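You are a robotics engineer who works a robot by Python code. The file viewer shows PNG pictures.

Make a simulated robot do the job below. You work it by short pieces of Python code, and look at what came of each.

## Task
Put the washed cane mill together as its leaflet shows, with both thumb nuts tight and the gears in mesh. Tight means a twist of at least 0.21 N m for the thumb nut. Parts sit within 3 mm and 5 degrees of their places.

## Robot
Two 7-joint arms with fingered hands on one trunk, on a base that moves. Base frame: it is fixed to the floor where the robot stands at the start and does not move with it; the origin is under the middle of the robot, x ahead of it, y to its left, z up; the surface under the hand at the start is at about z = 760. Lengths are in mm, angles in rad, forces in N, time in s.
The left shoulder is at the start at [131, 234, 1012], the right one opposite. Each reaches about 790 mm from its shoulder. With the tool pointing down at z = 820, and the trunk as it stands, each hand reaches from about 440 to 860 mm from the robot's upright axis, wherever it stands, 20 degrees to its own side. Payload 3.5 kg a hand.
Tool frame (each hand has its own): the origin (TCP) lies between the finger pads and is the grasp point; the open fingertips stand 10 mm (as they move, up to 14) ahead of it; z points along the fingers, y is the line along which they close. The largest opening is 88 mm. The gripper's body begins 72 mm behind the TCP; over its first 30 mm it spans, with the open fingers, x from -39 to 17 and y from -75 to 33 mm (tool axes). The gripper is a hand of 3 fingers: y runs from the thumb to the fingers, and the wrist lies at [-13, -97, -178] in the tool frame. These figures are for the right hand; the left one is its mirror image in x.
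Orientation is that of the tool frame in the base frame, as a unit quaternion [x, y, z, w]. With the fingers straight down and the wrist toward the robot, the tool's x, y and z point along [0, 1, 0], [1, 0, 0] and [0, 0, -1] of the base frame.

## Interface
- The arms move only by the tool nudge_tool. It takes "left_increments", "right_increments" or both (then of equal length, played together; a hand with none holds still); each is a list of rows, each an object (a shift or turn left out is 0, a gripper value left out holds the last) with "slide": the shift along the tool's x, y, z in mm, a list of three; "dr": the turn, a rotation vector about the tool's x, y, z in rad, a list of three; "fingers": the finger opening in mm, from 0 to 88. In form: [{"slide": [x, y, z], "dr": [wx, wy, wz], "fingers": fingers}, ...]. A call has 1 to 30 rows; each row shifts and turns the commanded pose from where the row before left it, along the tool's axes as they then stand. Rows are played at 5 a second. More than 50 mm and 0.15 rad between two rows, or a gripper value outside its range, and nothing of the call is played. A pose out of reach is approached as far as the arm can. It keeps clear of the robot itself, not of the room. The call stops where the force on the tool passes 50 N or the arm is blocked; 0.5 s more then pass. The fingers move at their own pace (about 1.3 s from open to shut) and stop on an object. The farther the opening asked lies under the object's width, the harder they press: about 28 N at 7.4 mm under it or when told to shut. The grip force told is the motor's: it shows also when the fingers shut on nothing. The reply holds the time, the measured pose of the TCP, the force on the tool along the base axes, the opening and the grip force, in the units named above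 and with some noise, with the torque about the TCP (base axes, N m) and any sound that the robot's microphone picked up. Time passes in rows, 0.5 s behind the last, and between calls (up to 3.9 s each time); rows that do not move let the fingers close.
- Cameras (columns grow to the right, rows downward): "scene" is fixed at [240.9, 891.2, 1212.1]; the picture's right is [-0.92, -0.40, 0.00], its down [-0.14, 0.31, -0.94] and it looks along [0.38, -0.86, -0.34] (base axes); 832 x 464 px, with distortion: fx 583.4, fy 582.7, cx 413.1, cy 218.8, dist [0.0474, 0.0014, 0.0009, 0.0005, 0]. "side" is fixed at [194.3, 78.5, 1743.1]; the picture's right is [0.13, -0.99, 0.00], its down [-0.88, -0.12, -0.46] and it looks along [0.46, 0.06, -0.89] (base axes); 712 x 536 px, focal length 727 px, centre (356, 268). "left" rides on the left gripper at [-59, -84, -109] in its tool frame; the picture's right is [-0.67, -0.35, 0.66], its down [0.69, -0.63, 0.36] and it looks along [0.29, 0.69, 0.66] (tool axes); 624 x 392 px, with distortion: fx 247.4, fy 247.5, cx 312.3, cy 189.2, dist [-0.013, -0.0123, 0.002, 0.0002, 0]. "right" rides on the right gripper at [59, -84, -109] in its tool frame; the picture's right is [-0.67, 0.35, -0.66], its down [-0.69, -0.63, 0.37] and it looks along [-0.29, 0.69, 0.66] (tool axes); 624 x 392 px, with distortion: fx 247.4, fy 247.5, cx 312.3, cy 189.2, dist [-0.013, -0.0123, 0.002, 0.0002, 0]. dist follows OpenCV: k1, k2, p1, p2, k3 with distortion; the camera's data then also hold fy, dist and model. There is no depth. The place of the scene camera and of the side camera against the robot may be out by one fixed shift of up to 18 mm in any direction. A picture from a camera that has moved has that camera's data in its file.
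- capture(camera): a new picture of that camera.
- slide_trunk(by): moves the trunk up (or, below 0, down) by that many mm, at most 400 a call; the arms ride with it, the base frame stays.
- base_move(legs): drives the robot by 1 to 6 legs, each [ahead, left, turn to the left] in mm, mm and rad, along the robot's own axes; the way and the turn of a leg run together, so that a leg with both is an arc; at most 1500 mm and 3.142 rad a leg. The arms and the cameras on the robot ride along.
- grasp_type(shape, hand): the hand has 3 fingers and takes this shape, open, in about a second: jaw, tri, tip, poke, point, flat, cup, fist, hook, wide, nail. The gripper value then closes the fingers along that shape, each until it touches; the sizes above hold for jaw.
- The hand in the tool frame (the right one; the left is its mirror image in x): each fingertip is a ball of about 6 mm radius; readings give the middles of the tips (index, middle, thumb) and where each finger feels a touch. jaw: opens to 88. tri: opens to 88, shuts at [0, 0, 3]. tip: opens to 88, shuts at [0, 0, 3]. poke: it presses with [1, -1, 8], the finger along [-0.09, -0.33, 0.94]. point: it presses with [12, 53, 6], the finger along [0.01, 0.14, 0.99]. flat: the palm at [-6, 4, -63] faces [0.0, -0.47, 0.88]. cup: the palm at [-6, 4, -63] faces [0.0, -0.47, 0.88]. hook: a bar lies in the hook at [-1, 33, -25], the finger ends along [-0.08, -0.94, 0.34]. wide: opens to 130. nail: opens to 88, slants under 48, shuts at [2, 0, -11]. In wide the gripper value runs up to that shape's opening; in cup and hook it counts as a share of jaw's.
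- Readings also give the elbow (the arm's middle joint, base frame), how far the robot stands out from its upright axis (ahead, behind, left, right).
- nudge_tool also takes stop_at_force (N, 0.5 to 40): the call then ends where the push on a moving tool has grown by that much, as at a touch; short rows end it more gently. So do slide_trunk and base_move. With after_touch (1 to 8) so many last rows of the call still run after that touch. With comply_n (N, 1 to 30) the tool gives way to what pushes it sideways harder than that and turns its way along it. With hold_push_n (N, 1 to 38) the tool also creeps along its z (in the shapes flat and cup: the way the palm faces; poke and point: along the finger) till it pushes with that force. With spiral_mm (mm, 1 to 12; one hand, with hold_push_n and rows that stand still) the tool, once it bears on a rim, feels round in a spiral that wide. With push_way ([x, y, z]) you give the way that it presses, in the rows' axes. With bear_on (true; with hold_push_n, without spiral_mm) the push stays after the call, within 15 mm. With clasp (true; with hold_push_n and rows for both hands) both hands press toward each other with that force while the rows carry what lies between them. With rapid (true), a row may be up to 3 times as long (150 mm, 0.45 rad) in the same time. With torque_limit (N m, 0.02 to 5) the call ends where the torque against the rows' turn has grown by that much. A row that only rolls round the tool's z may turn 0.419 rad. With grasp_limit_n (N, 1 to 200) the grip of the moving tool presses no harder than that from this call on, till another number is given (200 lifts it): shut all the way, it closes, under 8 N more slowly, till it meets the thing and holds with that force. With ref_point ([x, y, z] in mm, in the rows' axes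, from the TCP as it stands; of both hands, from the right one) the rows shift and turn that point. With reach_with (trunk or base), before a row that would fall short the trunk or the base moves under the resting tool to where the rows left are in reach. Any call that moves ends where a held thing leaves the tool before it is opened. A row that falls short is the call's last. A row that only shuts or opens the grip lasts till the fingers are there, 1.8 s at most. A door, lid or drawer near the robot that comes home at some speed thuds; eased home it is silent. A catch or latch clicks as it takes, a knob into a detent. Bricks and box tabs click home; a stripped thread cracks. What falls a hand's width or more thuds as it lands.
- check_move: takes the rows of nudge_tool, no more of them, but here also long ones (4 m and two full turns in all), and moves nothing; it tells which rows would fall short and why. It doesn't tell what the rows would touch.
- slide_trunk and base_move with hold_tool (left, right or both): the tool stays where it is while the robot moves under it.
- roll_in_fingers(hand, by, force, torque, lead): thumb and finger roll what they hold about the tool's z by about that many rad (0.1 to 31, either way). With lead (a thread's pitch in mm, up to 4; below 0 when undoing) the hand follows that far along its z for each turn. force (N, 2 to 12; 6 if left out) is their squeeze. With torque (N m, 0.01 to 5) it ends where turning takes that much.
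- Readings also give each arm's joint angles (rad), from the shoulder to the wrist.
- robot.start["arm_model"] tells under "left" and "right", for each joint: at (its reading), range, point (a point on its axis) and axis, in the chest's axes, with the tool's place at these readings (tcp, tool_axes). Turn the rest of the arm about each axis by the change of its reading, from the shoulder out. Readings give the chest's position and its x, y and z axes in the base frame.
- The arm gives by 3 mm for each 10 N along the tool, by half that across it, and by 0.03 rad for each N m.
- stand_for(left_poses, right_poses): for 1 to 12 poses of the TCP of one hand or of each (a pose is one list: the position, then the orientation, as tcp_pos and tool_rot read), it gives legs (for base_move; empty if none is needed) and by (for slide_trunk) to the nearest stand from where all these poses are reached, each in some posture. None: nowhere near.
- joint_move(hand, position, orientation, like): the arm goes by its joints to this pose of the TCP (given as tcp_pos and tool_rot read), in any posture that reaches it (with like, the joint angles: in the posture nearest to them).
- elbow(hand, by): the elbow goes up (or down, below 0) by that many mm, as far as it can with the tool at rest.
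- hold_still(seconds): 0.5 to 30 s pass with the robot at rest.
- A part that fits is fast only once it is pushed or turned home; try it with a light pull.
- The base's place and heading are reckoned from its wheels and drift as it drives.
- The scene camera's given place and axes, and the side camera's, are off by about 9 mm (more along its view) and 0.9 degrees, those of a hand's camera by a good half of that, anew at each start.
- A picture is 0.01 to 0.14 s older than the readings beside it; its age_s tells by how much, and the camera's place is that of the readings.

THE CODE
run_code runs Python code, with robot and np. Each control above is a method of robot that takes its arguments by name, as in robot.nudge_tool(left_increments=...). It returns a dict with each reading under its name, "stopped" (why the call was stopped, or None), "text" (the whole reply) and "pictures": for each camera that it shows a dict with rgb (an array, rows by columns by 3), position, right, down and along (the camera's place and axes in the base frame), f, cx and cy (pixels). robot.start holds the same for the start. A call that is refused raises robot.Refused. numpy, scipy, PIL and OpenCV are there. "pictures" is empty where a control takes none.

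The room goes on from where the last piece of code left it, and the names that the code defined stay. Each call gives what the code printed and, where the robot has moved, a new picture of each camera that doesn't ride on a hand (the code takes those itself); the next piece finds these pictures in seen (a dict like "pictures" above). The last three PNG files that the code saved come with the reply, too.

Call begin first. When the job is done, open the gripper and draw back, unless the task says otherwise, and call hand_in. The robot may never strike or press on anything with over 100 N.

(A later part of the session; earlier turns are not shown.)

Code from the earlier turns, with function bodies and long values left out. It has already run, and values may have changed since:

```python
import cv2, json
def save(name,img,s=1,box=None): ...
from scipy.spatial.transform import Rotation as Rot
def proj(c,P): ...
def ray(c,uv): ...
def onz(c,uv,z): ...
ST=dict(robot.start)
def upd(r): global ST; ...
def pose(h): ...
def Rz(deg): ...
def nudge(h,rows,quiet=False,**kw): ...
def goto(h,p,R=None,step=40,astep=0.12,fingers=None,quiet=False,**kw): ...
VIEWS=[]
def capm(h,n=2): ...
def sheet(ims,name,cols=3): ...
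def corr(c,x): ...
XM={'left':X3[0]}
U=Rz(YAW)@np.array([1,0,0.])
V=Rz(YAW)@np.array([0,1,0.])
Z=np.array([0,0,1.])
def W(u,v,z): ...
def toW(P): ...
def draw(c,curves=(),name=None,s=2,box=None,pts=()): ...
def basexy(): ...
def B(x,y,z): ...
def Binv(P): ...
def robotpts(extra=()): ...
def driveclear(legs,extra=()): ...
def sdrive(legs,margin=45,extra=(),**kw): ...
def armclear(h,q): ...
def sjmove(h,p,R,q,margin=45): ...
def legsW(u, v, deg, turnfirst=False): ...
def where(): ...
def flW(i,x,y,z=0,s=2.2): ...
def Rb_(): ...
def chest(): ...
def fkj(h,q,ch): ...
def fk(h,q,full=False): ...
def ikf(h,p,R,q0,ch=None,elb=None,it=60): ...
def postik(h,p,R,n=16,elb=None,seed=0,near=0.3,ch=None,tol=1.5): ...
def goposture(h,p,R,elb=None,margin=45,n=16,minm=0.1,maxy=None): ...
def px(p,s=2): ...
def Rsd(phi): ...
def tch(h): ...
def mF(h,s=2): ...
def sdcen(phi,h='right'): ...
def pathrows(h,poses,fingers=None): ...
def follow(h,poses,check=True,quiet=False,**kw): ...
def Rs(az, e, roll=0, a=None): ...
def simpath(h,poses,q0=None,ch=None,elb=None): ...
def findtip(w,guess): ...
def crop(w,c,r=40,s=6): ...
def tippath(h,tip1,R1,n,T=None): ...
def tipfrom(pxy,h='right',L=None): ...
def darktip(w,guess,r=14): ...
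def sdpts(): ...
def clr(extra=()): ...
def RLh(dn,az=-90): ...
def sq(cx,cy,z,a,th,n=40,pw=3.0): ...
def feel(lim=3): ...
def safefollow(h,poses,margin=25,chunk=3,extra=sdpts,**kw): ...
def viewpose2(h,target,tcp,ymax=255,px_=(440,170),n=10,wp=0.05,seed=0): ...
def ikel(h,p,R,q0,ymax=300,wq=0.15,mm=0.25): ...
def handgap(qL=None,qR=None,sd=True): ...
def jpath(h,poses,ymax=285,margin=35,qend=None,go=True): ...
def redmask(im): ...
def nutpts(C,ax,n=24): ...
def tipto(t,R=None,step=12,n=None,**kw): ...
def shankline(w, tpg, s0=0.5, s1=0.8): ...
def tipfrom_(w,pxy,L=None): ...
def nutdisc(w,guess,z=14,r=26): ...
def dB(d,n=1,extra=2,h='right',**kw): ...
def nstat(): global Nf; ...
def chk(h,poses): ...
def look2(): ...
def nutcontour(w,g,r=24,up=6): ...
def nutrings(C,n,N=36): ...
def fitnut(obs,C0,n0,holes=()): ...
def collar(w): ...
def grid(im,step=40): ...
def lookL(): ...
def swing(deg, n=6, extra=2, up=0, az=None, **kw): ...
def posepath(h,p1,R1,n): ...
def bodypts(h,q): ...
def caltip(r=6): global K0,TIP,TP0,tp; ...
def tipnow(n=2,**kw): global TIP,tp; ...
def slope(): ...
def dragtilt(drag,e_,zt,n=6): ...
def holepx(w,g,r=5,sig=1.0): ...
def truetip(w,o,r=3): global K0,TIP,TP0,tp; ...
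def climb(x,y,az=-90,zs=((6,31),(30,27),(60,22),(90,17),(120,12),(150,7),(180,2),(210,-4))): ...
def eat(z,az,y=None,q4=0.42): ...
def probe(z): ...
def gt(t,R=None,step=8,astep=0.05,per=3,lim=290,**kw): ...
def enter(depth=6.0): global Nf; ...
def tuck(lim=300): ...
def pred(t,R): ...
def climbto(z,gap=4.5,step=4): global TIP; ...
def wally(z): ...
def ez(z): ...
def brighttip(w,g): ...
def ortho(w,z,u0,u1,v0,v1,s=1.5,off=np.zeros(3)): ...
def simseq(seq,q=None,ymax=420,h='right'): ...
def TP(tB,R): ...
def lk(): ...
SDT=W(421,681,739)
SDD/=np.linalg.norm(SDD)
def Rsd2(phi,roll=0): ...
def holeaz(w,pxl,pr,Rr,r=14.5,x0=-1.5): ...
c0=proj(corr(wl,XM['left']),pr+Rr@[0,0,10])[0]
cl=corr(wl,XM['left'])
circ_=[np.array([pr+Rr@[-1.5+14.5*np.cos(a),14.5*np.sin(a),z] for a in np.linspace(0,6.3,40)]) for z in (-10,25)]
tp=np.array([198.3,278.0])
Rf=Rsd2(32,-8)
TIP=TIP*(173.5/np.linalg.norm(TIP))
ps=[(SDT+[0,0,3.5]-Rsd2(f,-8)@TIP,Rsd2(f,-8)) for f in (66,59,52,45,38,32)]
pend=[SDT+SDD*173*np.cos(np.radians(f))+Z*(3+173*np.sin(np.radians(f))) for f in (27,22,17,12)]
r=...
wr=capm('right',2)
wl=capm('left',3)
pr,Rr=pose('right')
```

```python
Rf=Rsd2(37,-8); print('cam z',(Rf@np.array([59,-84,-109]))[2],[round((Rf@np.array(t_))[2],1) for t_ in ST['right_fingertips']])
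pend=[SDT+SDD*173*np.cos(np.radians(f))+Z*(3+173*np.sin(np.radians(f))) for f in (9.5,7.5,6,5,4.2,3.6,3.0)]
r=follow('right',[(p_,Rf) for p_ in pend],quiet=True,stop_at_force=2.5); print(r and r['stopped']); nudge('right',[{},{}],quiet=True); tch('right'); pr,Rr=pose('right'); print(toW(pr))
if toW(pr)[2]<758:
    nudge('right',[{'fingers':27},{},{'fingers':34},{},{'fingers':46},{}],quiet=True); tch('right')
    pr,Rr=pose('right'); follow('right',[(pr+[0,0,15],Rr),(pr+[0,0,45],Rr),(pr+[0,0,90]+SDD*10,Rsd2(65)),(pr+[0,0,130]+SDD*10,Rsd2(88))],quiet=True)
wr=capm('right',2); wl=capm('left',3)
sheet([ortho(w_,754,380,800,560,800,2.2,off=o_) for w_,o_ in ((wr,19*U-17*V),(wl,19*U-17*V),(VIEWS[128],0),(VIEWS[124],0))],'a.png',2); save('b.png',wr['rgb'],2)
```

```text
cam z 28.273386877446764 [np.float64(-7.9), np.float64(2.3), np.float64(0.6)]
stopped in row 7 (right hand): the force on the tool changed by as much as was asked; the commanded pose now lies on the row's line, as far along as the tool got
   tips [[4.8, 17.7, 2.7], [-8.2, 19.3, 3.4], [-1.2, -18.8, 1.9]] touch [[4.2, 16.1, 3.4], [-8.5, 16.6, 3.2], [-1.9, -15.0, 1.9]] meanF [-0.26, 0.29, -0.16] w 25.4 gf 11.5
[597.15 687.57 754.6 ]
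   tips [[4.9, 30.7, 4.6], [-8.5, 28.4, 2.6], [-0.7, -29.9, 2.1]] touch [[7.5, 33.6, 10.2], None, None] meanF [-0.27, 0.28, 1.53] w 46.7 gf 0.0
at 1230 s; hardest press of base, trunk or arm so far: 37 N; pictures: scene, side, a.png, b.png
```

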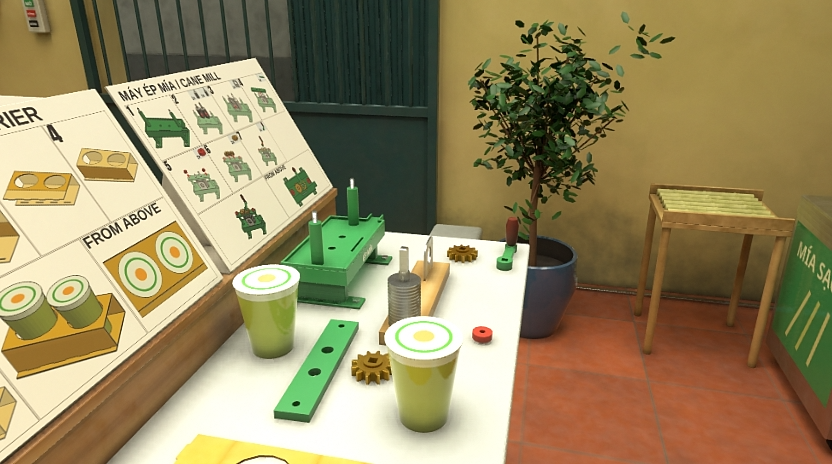

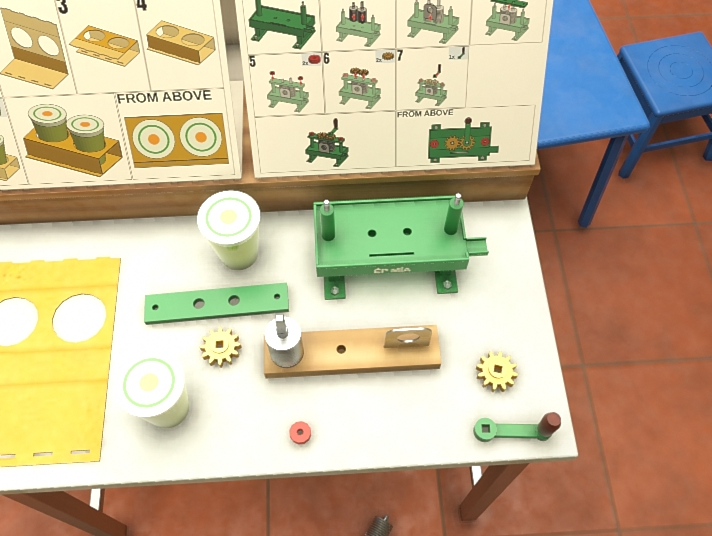

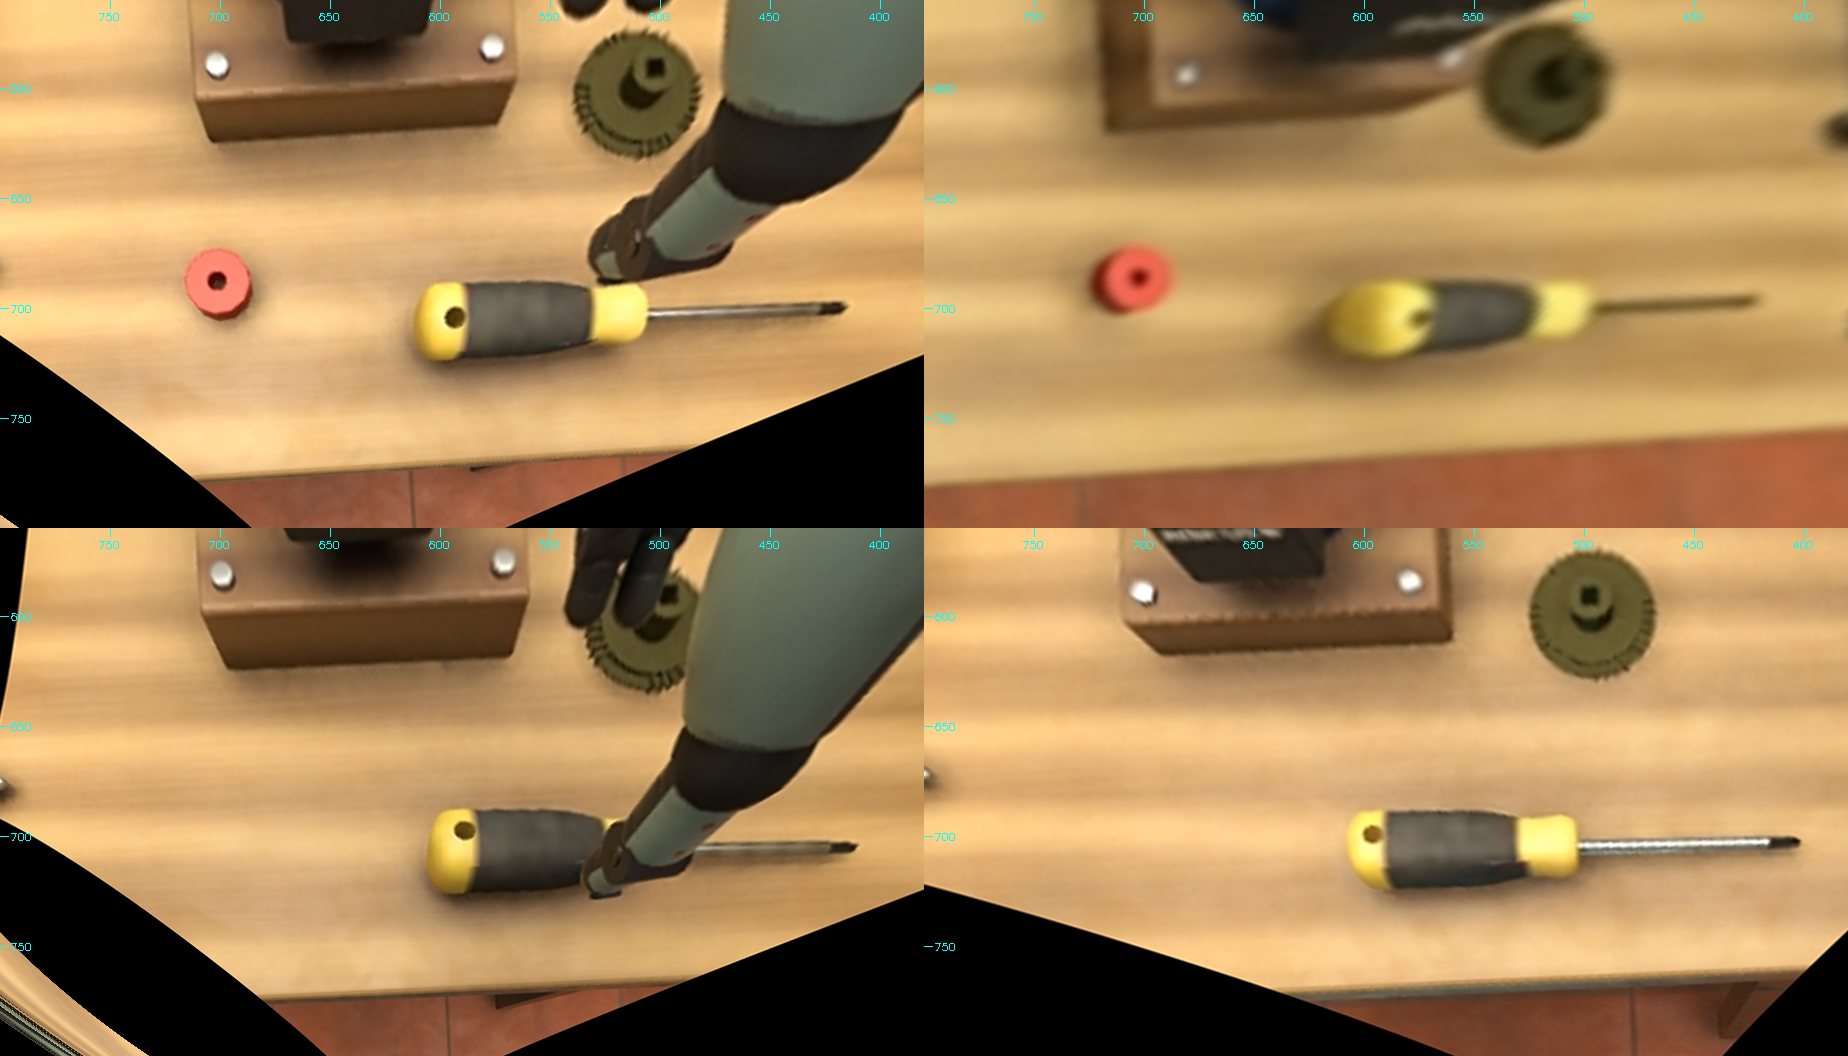

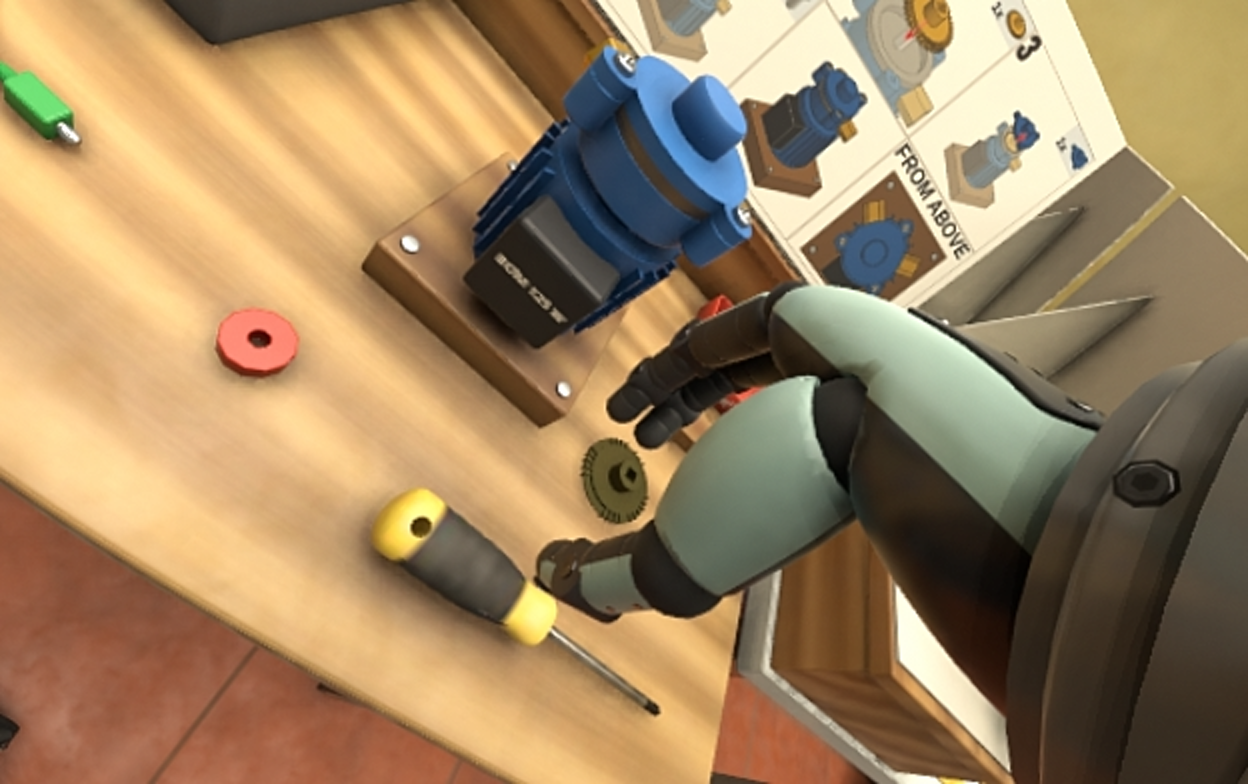

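```python
Rb=basexy()[1]; RD0=Rb@np.array([[0,1,0],[1,0,0],[0,0,-1.]]).T
NB,rr=nutdisc(wr,W(719,671,750.5),z=750.5,r=30); print(toW(NB),rr)
Rn=Rz(-20)@RD0
follow('right',posepath('right',NB+[0,0,70],Rn,5),quiet=True)
r=upd(robot.grasp_type(shape='tri',hand='right')); nudge('right',[{'fingers':44},{},{},{},{}],quiet=True); tch('right')
wr=capm('right',3); pr,Rr=pose('right'); draw(corr(wr,XM['right']),[[NB]],'a.png'); print(Binv(ST['right_elbow']),ST['right_joint angles'])
```

```text
[721.26 669.11 750.5 ] 14.7
   tips [[6.9, 28.3, 3.8], [-6.9, 27.8, 3.0], [0.4, -29.0, 2.5]] touch [[7.5, 33.6, 10.2], None, None] meanF [0.0, -0.13, -0.03] w 44.5 gf 0.0
[ 117.21 -269.18 1040.6 ] [0.251, 0.164, -0.499, 1.396, 0.094, -1.344, 1.391]
at 1235 s; hardest press of base, trunk or arm so far: 37 N; pictures: scene, side, a.png
```

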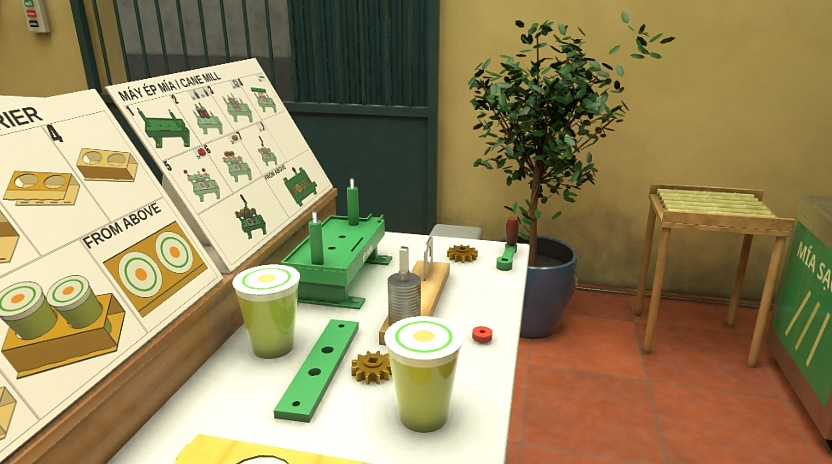

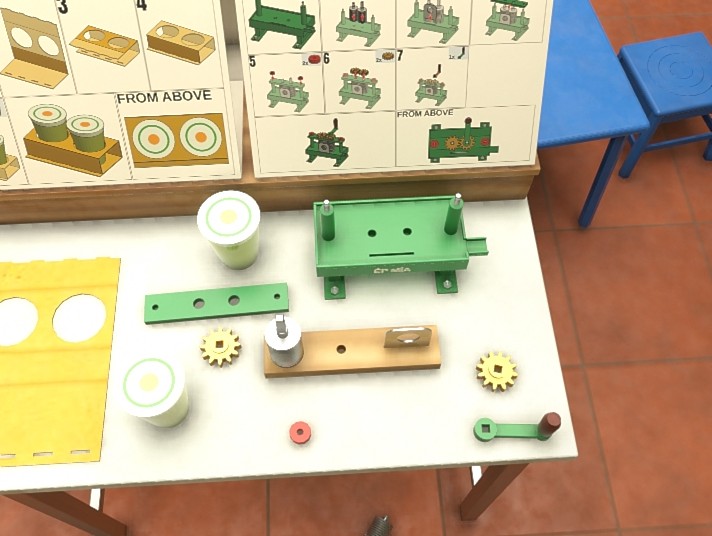

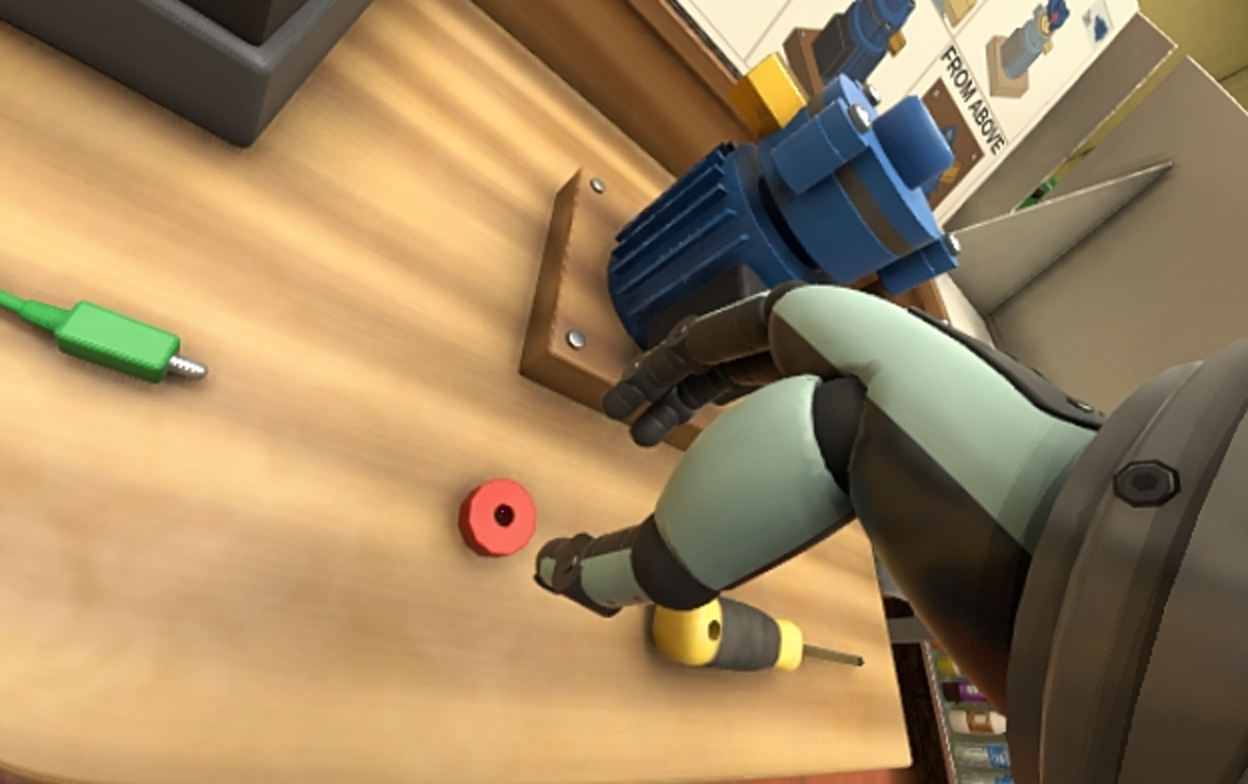

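```python
NB=onz(corr(wr,XM['right']),(252.2,257.4),750.5); NB=np.ravel(NB); print(toW(NB))
goto('right',NB+[0,0,20],Rn,step=20,quiet=True); nudge('right',[{},{}],quiet=True)
r=goto('right',np.r_[NB[:2],748.0],Rn,step=3,stop_at_force=2.5); print(toW(pose('right')[0]))
nudge('right',[{},{},{}],quiet=True); tch('right')
if ST['right_mean force'][2]>1.5: dB([0,0,0.8],extra=1)
nudge('right',[{'fingers':0},{},{},{},{},{}],grasp_limit_n=6,quiet=True); tch('right'); print(sdcen(0))
dB([0,0,24],n=3); tch('right'); w1=capm('right',2)
upd(robot.hold_still(seconds=15)); tch('right'); w2=capm('right',2)
sheet([crop(w_,(290,245),45,7) for w_ in (w1,w2)],'c.png',2)
```

```text
[719.58 670.17 750.5 ]
right t=1238.4 p [1326.6  891.5  750.4] yaw/pitch/roll [-98.83  -0.1    0.24] F [ 0.  -0.5  1.6] T [ 0.01 -0.03 -0.01] w 44.5 gf 0.0 STOP: stopped in row 8 (right hand): the force on the tool changed by as much as was asked; the commanded pose now lies on the row's line, as far along as the tool got
[719.69 669.46 750.4 ]
   tips [[6.9, 28.3, 3.8], [-6.9, 27.8, 3.0], [0.2, -29.0, 2.3]] touch [[11.8, 29.9, 9.8], [-10.9, 27.6, 10.2], None] meanF [-0.02, 0.13, 1.76] w 44.2 gf 0.1
   tips [[8.1, 15.9, 2.9], [-7.1, 17.1, 3.3], [-0.2, -19.5, 1.7]] touch [[7.0, 12.6, 2.7], [-5.7, 13.4, 3.1], [-0.2, -15.2, 2.6]] meanF [0.08, 0.11, 0.13] w 22.4 gf 6.1
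[-0.9 -0.7 18.8]
   tips [[8.1, 15.9, 2.9], [-7.1, 17.1, 3.3], [-0.5, -18.9, 2.6]] touch [[7.0, 11.3, 2.7], [-5.2, 13.1, 2.7], [0.6, -14.5, 2.8]] meanF [-0.21, 0.29, -0.03] w 21.1 gf 6.0
   tips [[8.0, 15.1, 4.0], [-6.5, 16.4, 2.7], [0.0, -19.1, 1.9]] touch [[6.7, 12.0, 4.2], [-5.1, 13.7, 2.9], [-0.1, -14.8, 3.4]] meanF [-0.01, 0.01, -0.22] w 21.4 gf 5.9
at 1258 s; hardest press of base, trunk or arm so far: 37 N; pictures: scene, side, c.png
```

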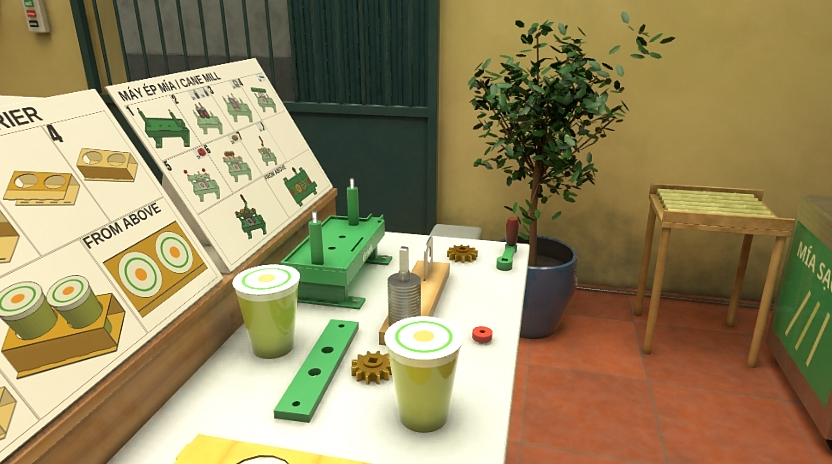

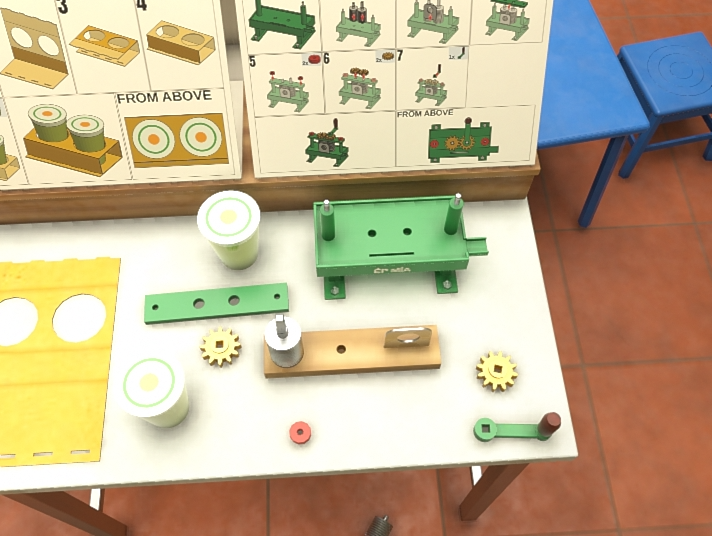

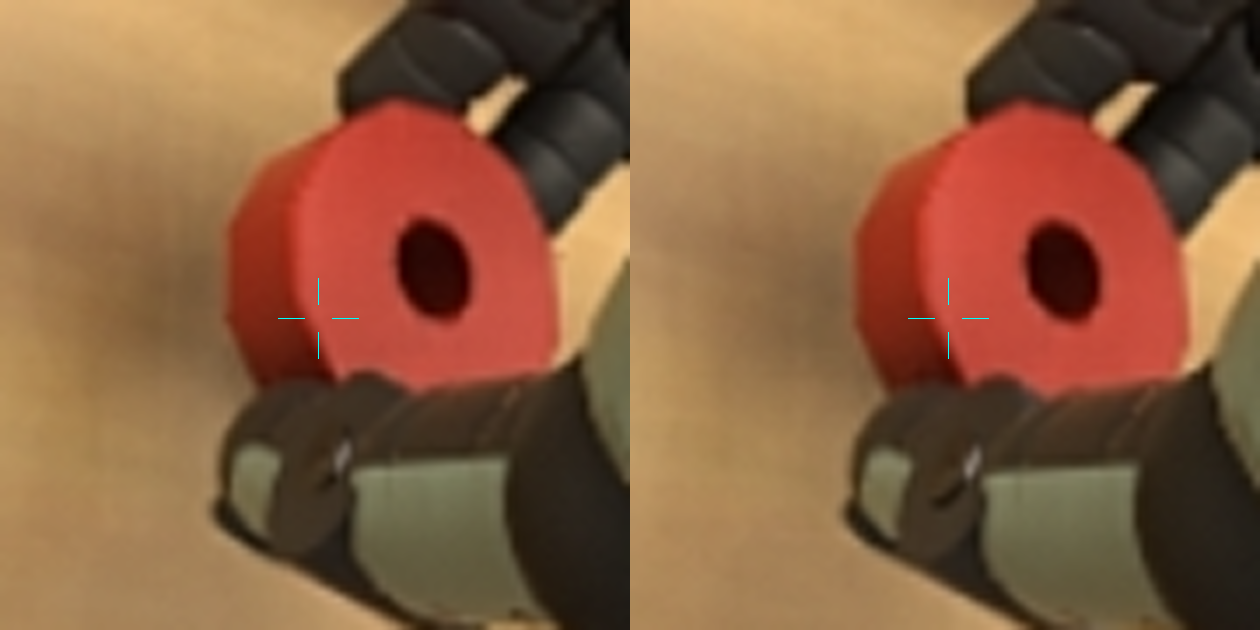

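```python
follow('right',posepath('right',B(420,-170,900),Rn,4)+[(B(400,-180,940),Rn),(B(385,-190,980),Rn),(B(370,-195,1020),Rn),(B(360,-200,1060),Rn)],quiet=True)
Rc=Rb@Rot.from_euler('y',-20,degrees=True).as_matrix()@Rb.T@RD0
q_=jpath('right',[(B(370,-190,1190),Rc)],ymax=400)
q_=jpath('left',posepath('left',B(370,190,1190),Rc,2),ymax=400)
tch('right'); print(ST['stands out'])
L1=legsW(500,1105,-90)[:1]; print(L1)
o=basexy()[0]; 
def relW(pts):
    o,Rb_=basexy(); out=[]
    for u,v in pts:
        P=W(u,v,0); d=Rb_.T@(P-o); out.append([d[0],d[1],0]); o=P
    return out
LL=relW([(700,1105),(0,1105),(-760,1105),(-760,40)]); print(LL,driveclear(LL))
```

```text
wp 0 [ 0.44 -0.17  0.    2.51  0.83 -2.65  1.  ] 25.3 [ 161. -176. 1065.] 188 benchitems gap 250
REJECT
  wp 0 [ 0.31  0.42 -0.13  2.29  1.29 -1.94  0.6 ] 0.0 [ 133.  355. 1071.] 121 benchitems gap 243
  wp 1 [ 0.43 -0.23 -0.    2.51  0.71 -2.56  0.88] 22.3 [ 151.  163. 1066.] 198 benchstuff gap 216
REJECT
   tips [[8.0, 15.1, 4.0], [-6.5, 16.4, 2.7], [0.0, -19.1, 1.9]] touch [[6.8, 11.5, 3.8], [-5.3, 11.8, 3.1], [0.3, -14.9, 3.2]] meanF [-0.01, 0.01, -0.22] w 21.4 gf 6.2
[476.0, 258.0, 411.0, 326.0]
[[np.float64(25.107145004269718), np.float64(-369.28548308059203), 0]]
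[[np.float64(27.55333028072005), np.float64(-169.30044319612128), 0], [np.float64(-8.561648467576719), np.float64(-699.9476395956468), 0], [np.float64(-9.295504050511964), np.float64(-759.943151560988), 0], [np.float64(1064.9203373848056), np.float64(-13.02593659709895), 0]] (-35, 'leaflets', 1, array([ 431.,  153., 1122.]))
at 1261 s; hardest press of base, trunk or arm so far: 37 N; pictures: scene, side
```

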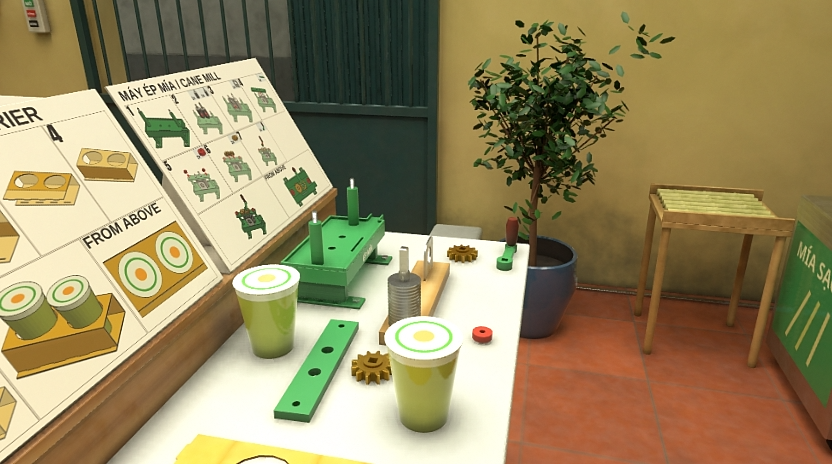

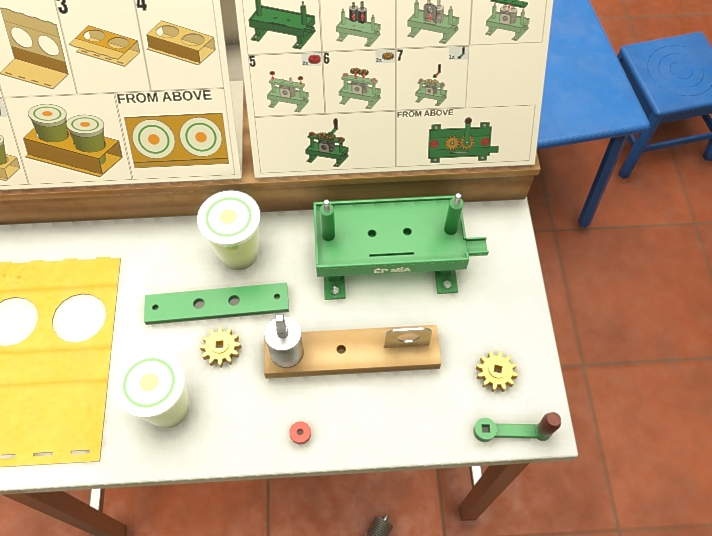

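```python
q_=jpath('right',[(B(290,-250,980),RD0),(B(240,-265,850),RD0),(B(200,-270,690),RD0)],ymax=300)
q_=jpath('left',posepath('left',B(300,240,980),RD0,2)+[(B(240,265,850),RD0),(B(200,270,690),RD0)],ymax=320)
tch('right'); print(ST['stands out'])
LL=relW([(700,1085),(0,1085),(-760,1085),(-760,40)]); print(driveclear(LL))
```

```text
wp 0 [-0.34  0.08 -0.02  2.46  0.65 -1.78  0.55] 0.0 [ -66. -261. 1033.] 182 benchitems gap 324
  wp 1 [-0.6   0.08 -0.04  2.14  0.44 -1.06  0.18] 0.0 [-141. -252. 1063.] 115 bench gap 355
  wp 2 [-0.51  0.08 -0.05  1.48  0.4  -0.4  -0.17] 0.0 [-117. -256. 1051.] 55 bench gap 356
right t 1264.8 B [ 199. -270.  689.] elbow [-115. -264. 1053.] q [-0.515, 0.105, -0.077, 1.48, 0.374, -0.382, -0.124] w 21.3 gf 5.8
  wp 0 [ 0.08  0.28 -0.09  2.18  1.18 -1.92  0.34] 0.0 [  61.  320. 1038.] 119 benchitems gap 356
  wp 1 [-0.29 -0.   -0.03  2.42  0.6  -1.8   0.51] 0.0 [ -53.  237. 1028.] 135 benchitems gap 356
  wp 2 [-0.58  0.1  -0.06  2.13  0.44 -1.07  0.21] 0.0 [-142.  256. 1060.] 109 bench gap 355
  wp 3 [-0.5   0.12 -0.1   1.48  0.34 -0.4  -0.07] 0.0 [-119.  264. 1050.] 57 bench gap 355
left t 1271.3 B [200. 269. 692.] elbow [-116.  271. 1056.] q [-0.499, 0.136, -0.122, 1.482, 0.298, -0.389, -0.014] w 58.6 gf 0.1
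   tips [[8.0, 15.1, 4.0], [-7.3, 14.8, 3.3], [-0.2, -19.4, 1.8]] touch [[7.2, 12.3, 2.0], [-4.8, 12.3, 3.3], [0.8, -14.9, 1.4]] meanF [-0.01, 0.01, -0.22] w 21.4 gf 6.0
[261.0, 258.0, 326.0, 334.0]
(21, 'bench', 1, array([ 231., -271.,  736.]))
at 1271 s; hardest press of base, trunk or arm so far: 37 N; pictures: scene, side
```

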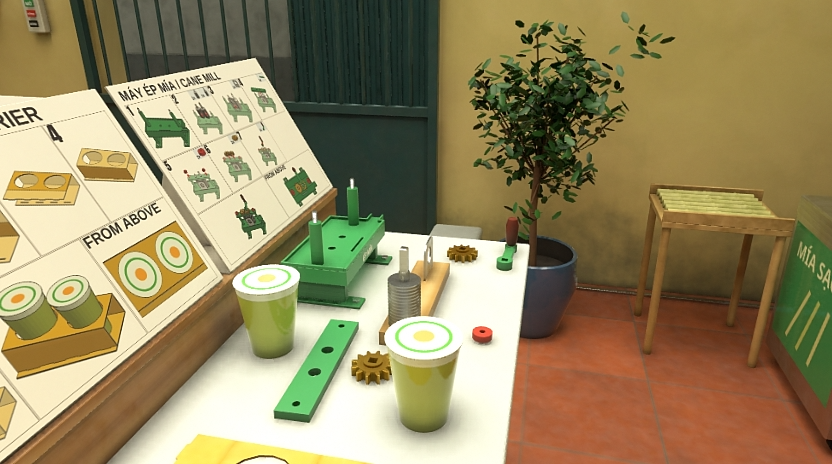

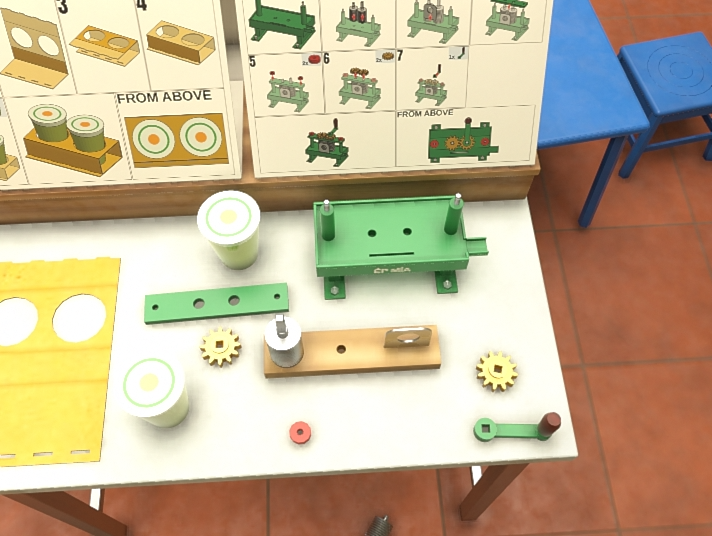

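```python
LL=relW([(700,1110),(-50,1110),(-760,1110)])
r=sdrive(LL,margin=40); where(); tch('right')
wr=capm('right',2); wl=capm('left',2); sheet([cv2.resize(w_['rgb'],None,fx=1.5,fy=1.5) for w_ in (wr,wl)],'b.png',2)
```

```text
clearance (46, 'bench', 1, array([ 231., -271.,  736.]))
base [-226.8, 1044.7, -1.377] stop None [261.0, 250.0, 325.0, 336.0]
base uv [-781. 1099.] hd -89.2
   tips [[8.0, 15.1, 4.0], [-7.3, 14.8, 3.3], [-0.2, -19.4, 1.8]] touch [[7.2, 12.4, 2.8], [-4.8, 12.2, 3.2], [0.5, -14.9, 2.4]] meanF [-0.01, 0.01, -0.22] w 21.1 gf 6.3
at 1280 s; hardest press of base, trunk or arm so far: 37 N; pictures: scene, side, b.png
```

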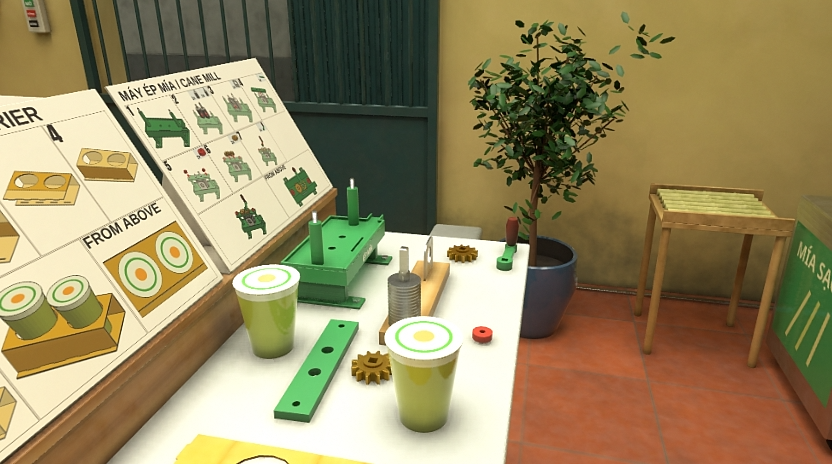

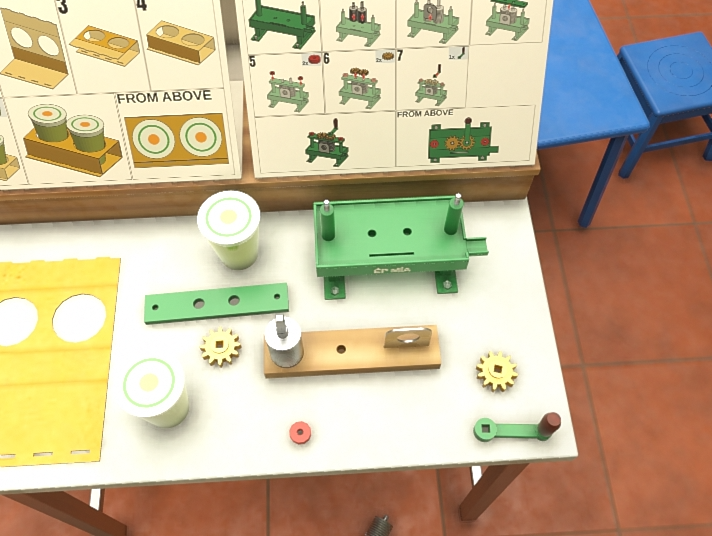

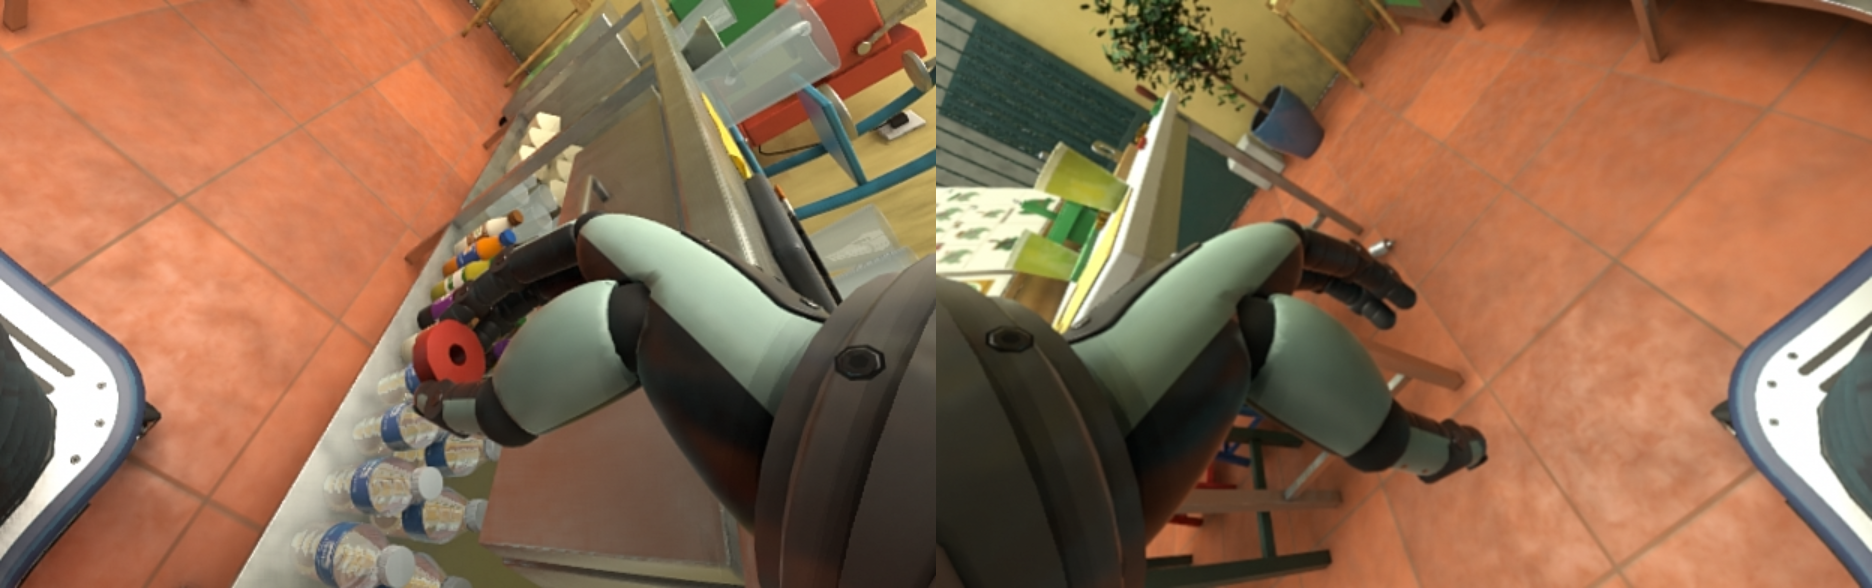

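```python
print('counter leg',toW(np.ravel(onz(corr(wr,XM['right']),(412/1.5,262/1.5),0))))
print('table leg FL',toW(np.ravel(onz(corr(wl,XM['left']),((1460-936)/1.5,382/1.5),0))),'FR',toW(np.ravel(onz(corr(wl,XM['left']),((1362-936)/1.5,230/1.5),0))))
print('roller',toW(np.ravel(onz(corr(wl,XM['left']),((1378-936)/1.5,248/1.5),24))))
LL=relW([(-765,40)]); r=sdrive(LL,margin=40); where(); tch('right'); Rb=basexy()[1]; RD0=Rb@np.array([[0,1,0],[1,0,0],[0,0,-1.]]).T
q_=jpath('right',[(B(240,-250,850),RD0),(B(300,-210,980),RD0)],ymax=300)
q_=jpath('left',[(B(240,250,850),RD0),(B(300,210,980),RD0)],ymax=300)
print(driveclear([[0,0,1.377]]))
wr=capm('right',2); wl=capm('left',2); sheet([cv2.resize(w_['rgb'],None,fx=1.5,fy=1.5) for w_ in (wr,wl)],'b.png',2)
```

```text
counter leg [-1126.72   232.22     0.  ]
table leg FL [-218.99  544.69    0.  ] FR [-164.09 -253.8     0.  ]
roller [-201.42  -59.17   24.  ]
clearance (81, 'counter', 0, array([  93., -286.,  868.]))
base [-33.7, 67.3, -1.377] stop stopped in leg 1: the robot was blocked (the scanner: something stands in an arm's way); the commanded pose is now the measured one [261.0, 248.0, 327.0, 333.0]
base uv [-767.  103.] hd -89.2
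   tips [[7.5, 17.0, 4.4], [-7.8, 16.6, 2.2], [0.4, -19.5, 3.4]] touch [[6.7, 13.0, 4.0], [-5.1, 11.7, 2.8], [1.7, -14.6, 3.3]] meanF [-0.01, 0.01, -0.22] w 19.5 gf 5.9
  wp 0 [-0.58  0.01 -0.04  2.12  0.41 -1.09  0.14] 0.0 [-140. -227. 1058.] 100 counter gap 355
  wp 1 [-0.29 -0.15 -0.07  2.4   0.47 -1.79  0.42] 0.0 [ -53. -188. 1032.] 158 counter gap 341
right t 1293.5 B [ 300. -211.  980.] elbow [ -42. -301. 1037.] q [-0.246, 0.244, -0.237, 2.424, 0.574, -1.799, 0.846] w 19.4 gf 6.2
  wp 0 [-0.57  0.04 -0.09  2.13  0.38 -1.08  0.21] 0.0 [-142.  243. 1058.] 112 table gap 328
  wp 1 [-0.29 -0.15 -0.09  2.4   0.45 -1.79  0.44] 0.0 [ -53.  193. 1032.] 187 table gap 260
left t 1296.2 B [300. 208. 981.] elbow [ -40.  310. 1033.] q [-0.23, 0.244, -0.272, 2.421, 0.562, -1.826, 0.885] w 58.5 gf 0.2
(115, 'counter', 0, array([-210., -195.,   40.]))
at 1296 s; hardest press of base, trunk or arm so far: 37 N; pictures: scene, side, b.png
```

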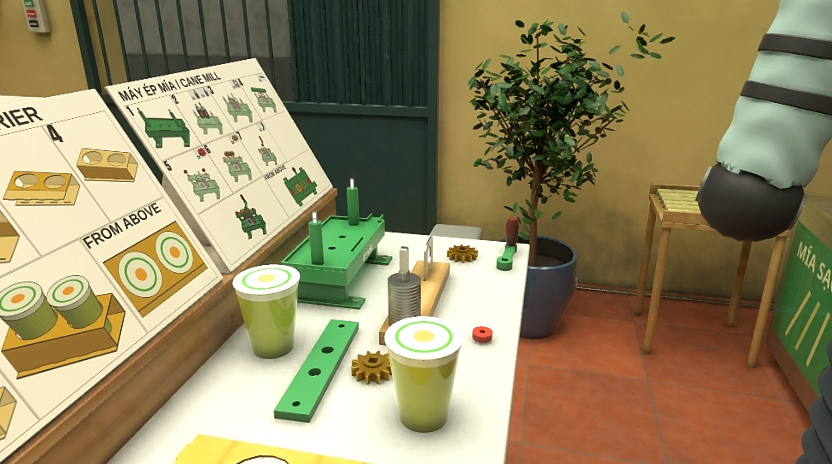

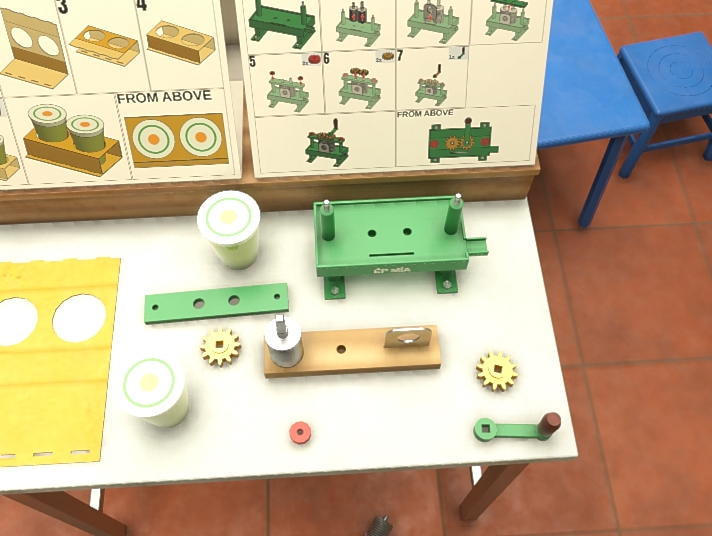

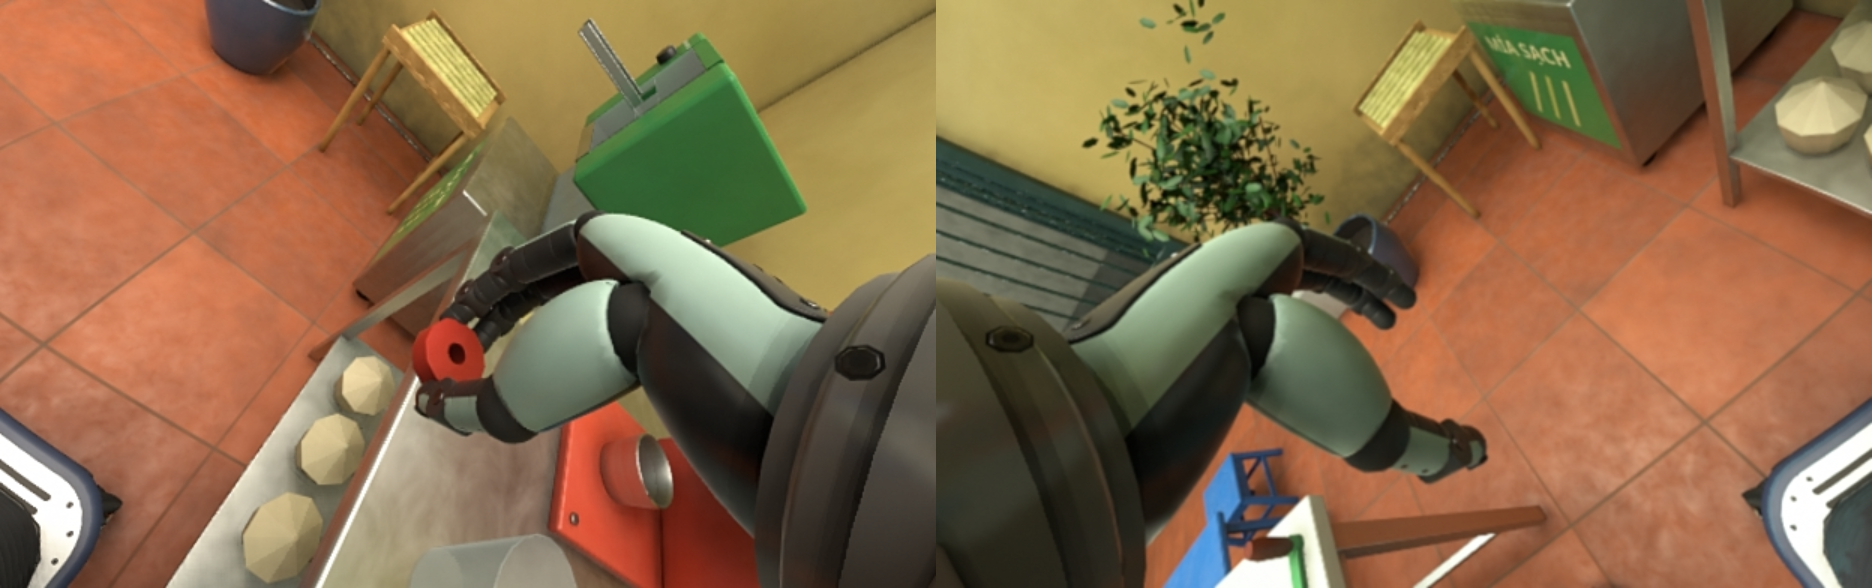

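```python
print([l for l in ST['text'].split('\n') if 'hardest' in l or 'stops' in l] if 'text' in ST else ST.keys())
ws=capm('scene',2); wsd=capm('side',2)
print(XM.keys())
def ortho2(w,z,u0,u1,v0,v1,s=0.5,g=100):
    c=corr(w,XM[w['cam']]); us=np.arange(u0,u1,1/s); vs=np.arange(v1,v0,-1/s); VV,UU=np.meshgrid(vs,us[::-1])
    P=W(0,0,z)+UU.reshape(-1,1)*U+VV.reshape(-1,1)*V; dz=(P-c['position'])@np.array(c['along']); d=P-c['position']; cs=dz/np.linalg.norm(d,axis=1)
    px_=proj(c,P).astype(np.float32); px_[cs<0.45]=-9; im=cv2.remap(w['rgb'],px_[:,0].reshape(UU.shape),px_[:,1].reshape(UU.shape),cv2.INTER_CUBIC)
    for u in range(int(np.ceil(u0/g)*g),int(u1),g):
        y=int((u1-u)*s); im[y,::6]=(0,255,255); cv2.putText(im,str(u),(2,y-2),0,0.35,(0,255,255),1)
    for v in range(int(np.ceil(v0/g)*g),int(v1),g):
        x=min(int((v1-v)*s),im.shape[1]-1); im[::6,x]=(0,255,255); cv2.putText(im,str(v),(x+2,10),0,0.35,(0,255,255),1)
    return im
sheet([ortho2(w_,0,-1400,0,-1500,300,0.5,200) for w_ in (wl,wr,ws,wsd)],'a.png',2)
```

```text
['hardest press of base, trunk or arm so far: 37 N', 'stops so far: 6']
dict_keys(['left', 'right', 'side', 'scene'])
Traceback (most recent call last):
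  File "code234", line 13, in <module>
    sheet([ortho2(w_,0,-1400,0,-1500,300,0.5,200) for w_ in (wl,wr,ws,wsd)],'a.png',2)
           ~~~~~~^^^^^^^^^^^^^^^^^^^^^^^^^^^^^^^^
  File "code234", line 9, in ortho2
    y=int((u1-u)*s); im[y,::6]=(0,255,255); cv2.putText(im,str(u),(2,y-2),0,0.35,(0,255,255),1)
                     ~~^^^^^^^
IndexError: index 700 is out of bounds for axis 0 with size 700
at 1296 s; hardest press of base, trunk or arm so far: 37 N; pictures: none, as the robot has not moved
```

```python
def ortho2(w,z,u0,u1,v0,v1,s=0.5,g=100):
    c=corr(w,XM[w['cam']]) if 'dx' not in w else w; us=u1-np.arange(int((u1-u0)*s))/s; vs=v1-np.arange(int((v1-v0)*s))/s; VV,UU=np.meshgrid(vs,us)
    P=W(0,0,z)+UU.reshape(-1,1)*U+VV.reshape(-1,1)*V; d=P-c['position']; cs=d@np.array(c['along'])/np.linalg.norm(d,axis=1)
    px_=proj(c,P).astype(np.float32); px_[cs<0.45]=-9; im=cv2.remap(w['rgb'],px_[:,0].reshape(UU.shape),px_[:,1].reshape(UU.shape),cv2.INTER_CUBIC)
    if g:
        for u in range(int(np.ceil(u0/g)*g),int(u1),g):
            y=min(int((u1-u)*s),im.shape[0]-1); im[y,::6]=(0,255,255); cv2.putText(im,str(u),(2,y-2),0,0.35,(0,255,255),1)
        for v in range(int(np.ceil(v0/g)*g),int(v1),g):
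            x=min(int((v1-v)*s),im.shape[1]-1); im[::6,x]=(0,255,255); cv2.putText(im,str(v),(x+2,10),0,0.35,(0,255,255),1)
    return im
sheet([ortho2(w_,0,-1400,0,-1500,300,0.5,200) for w_ in (wl,wr,ws,wsd)],'a.png',2)
```

```text
at 1296 s; hardest press of base, trunk or arm so far: 37 N; pictures: a.png
```

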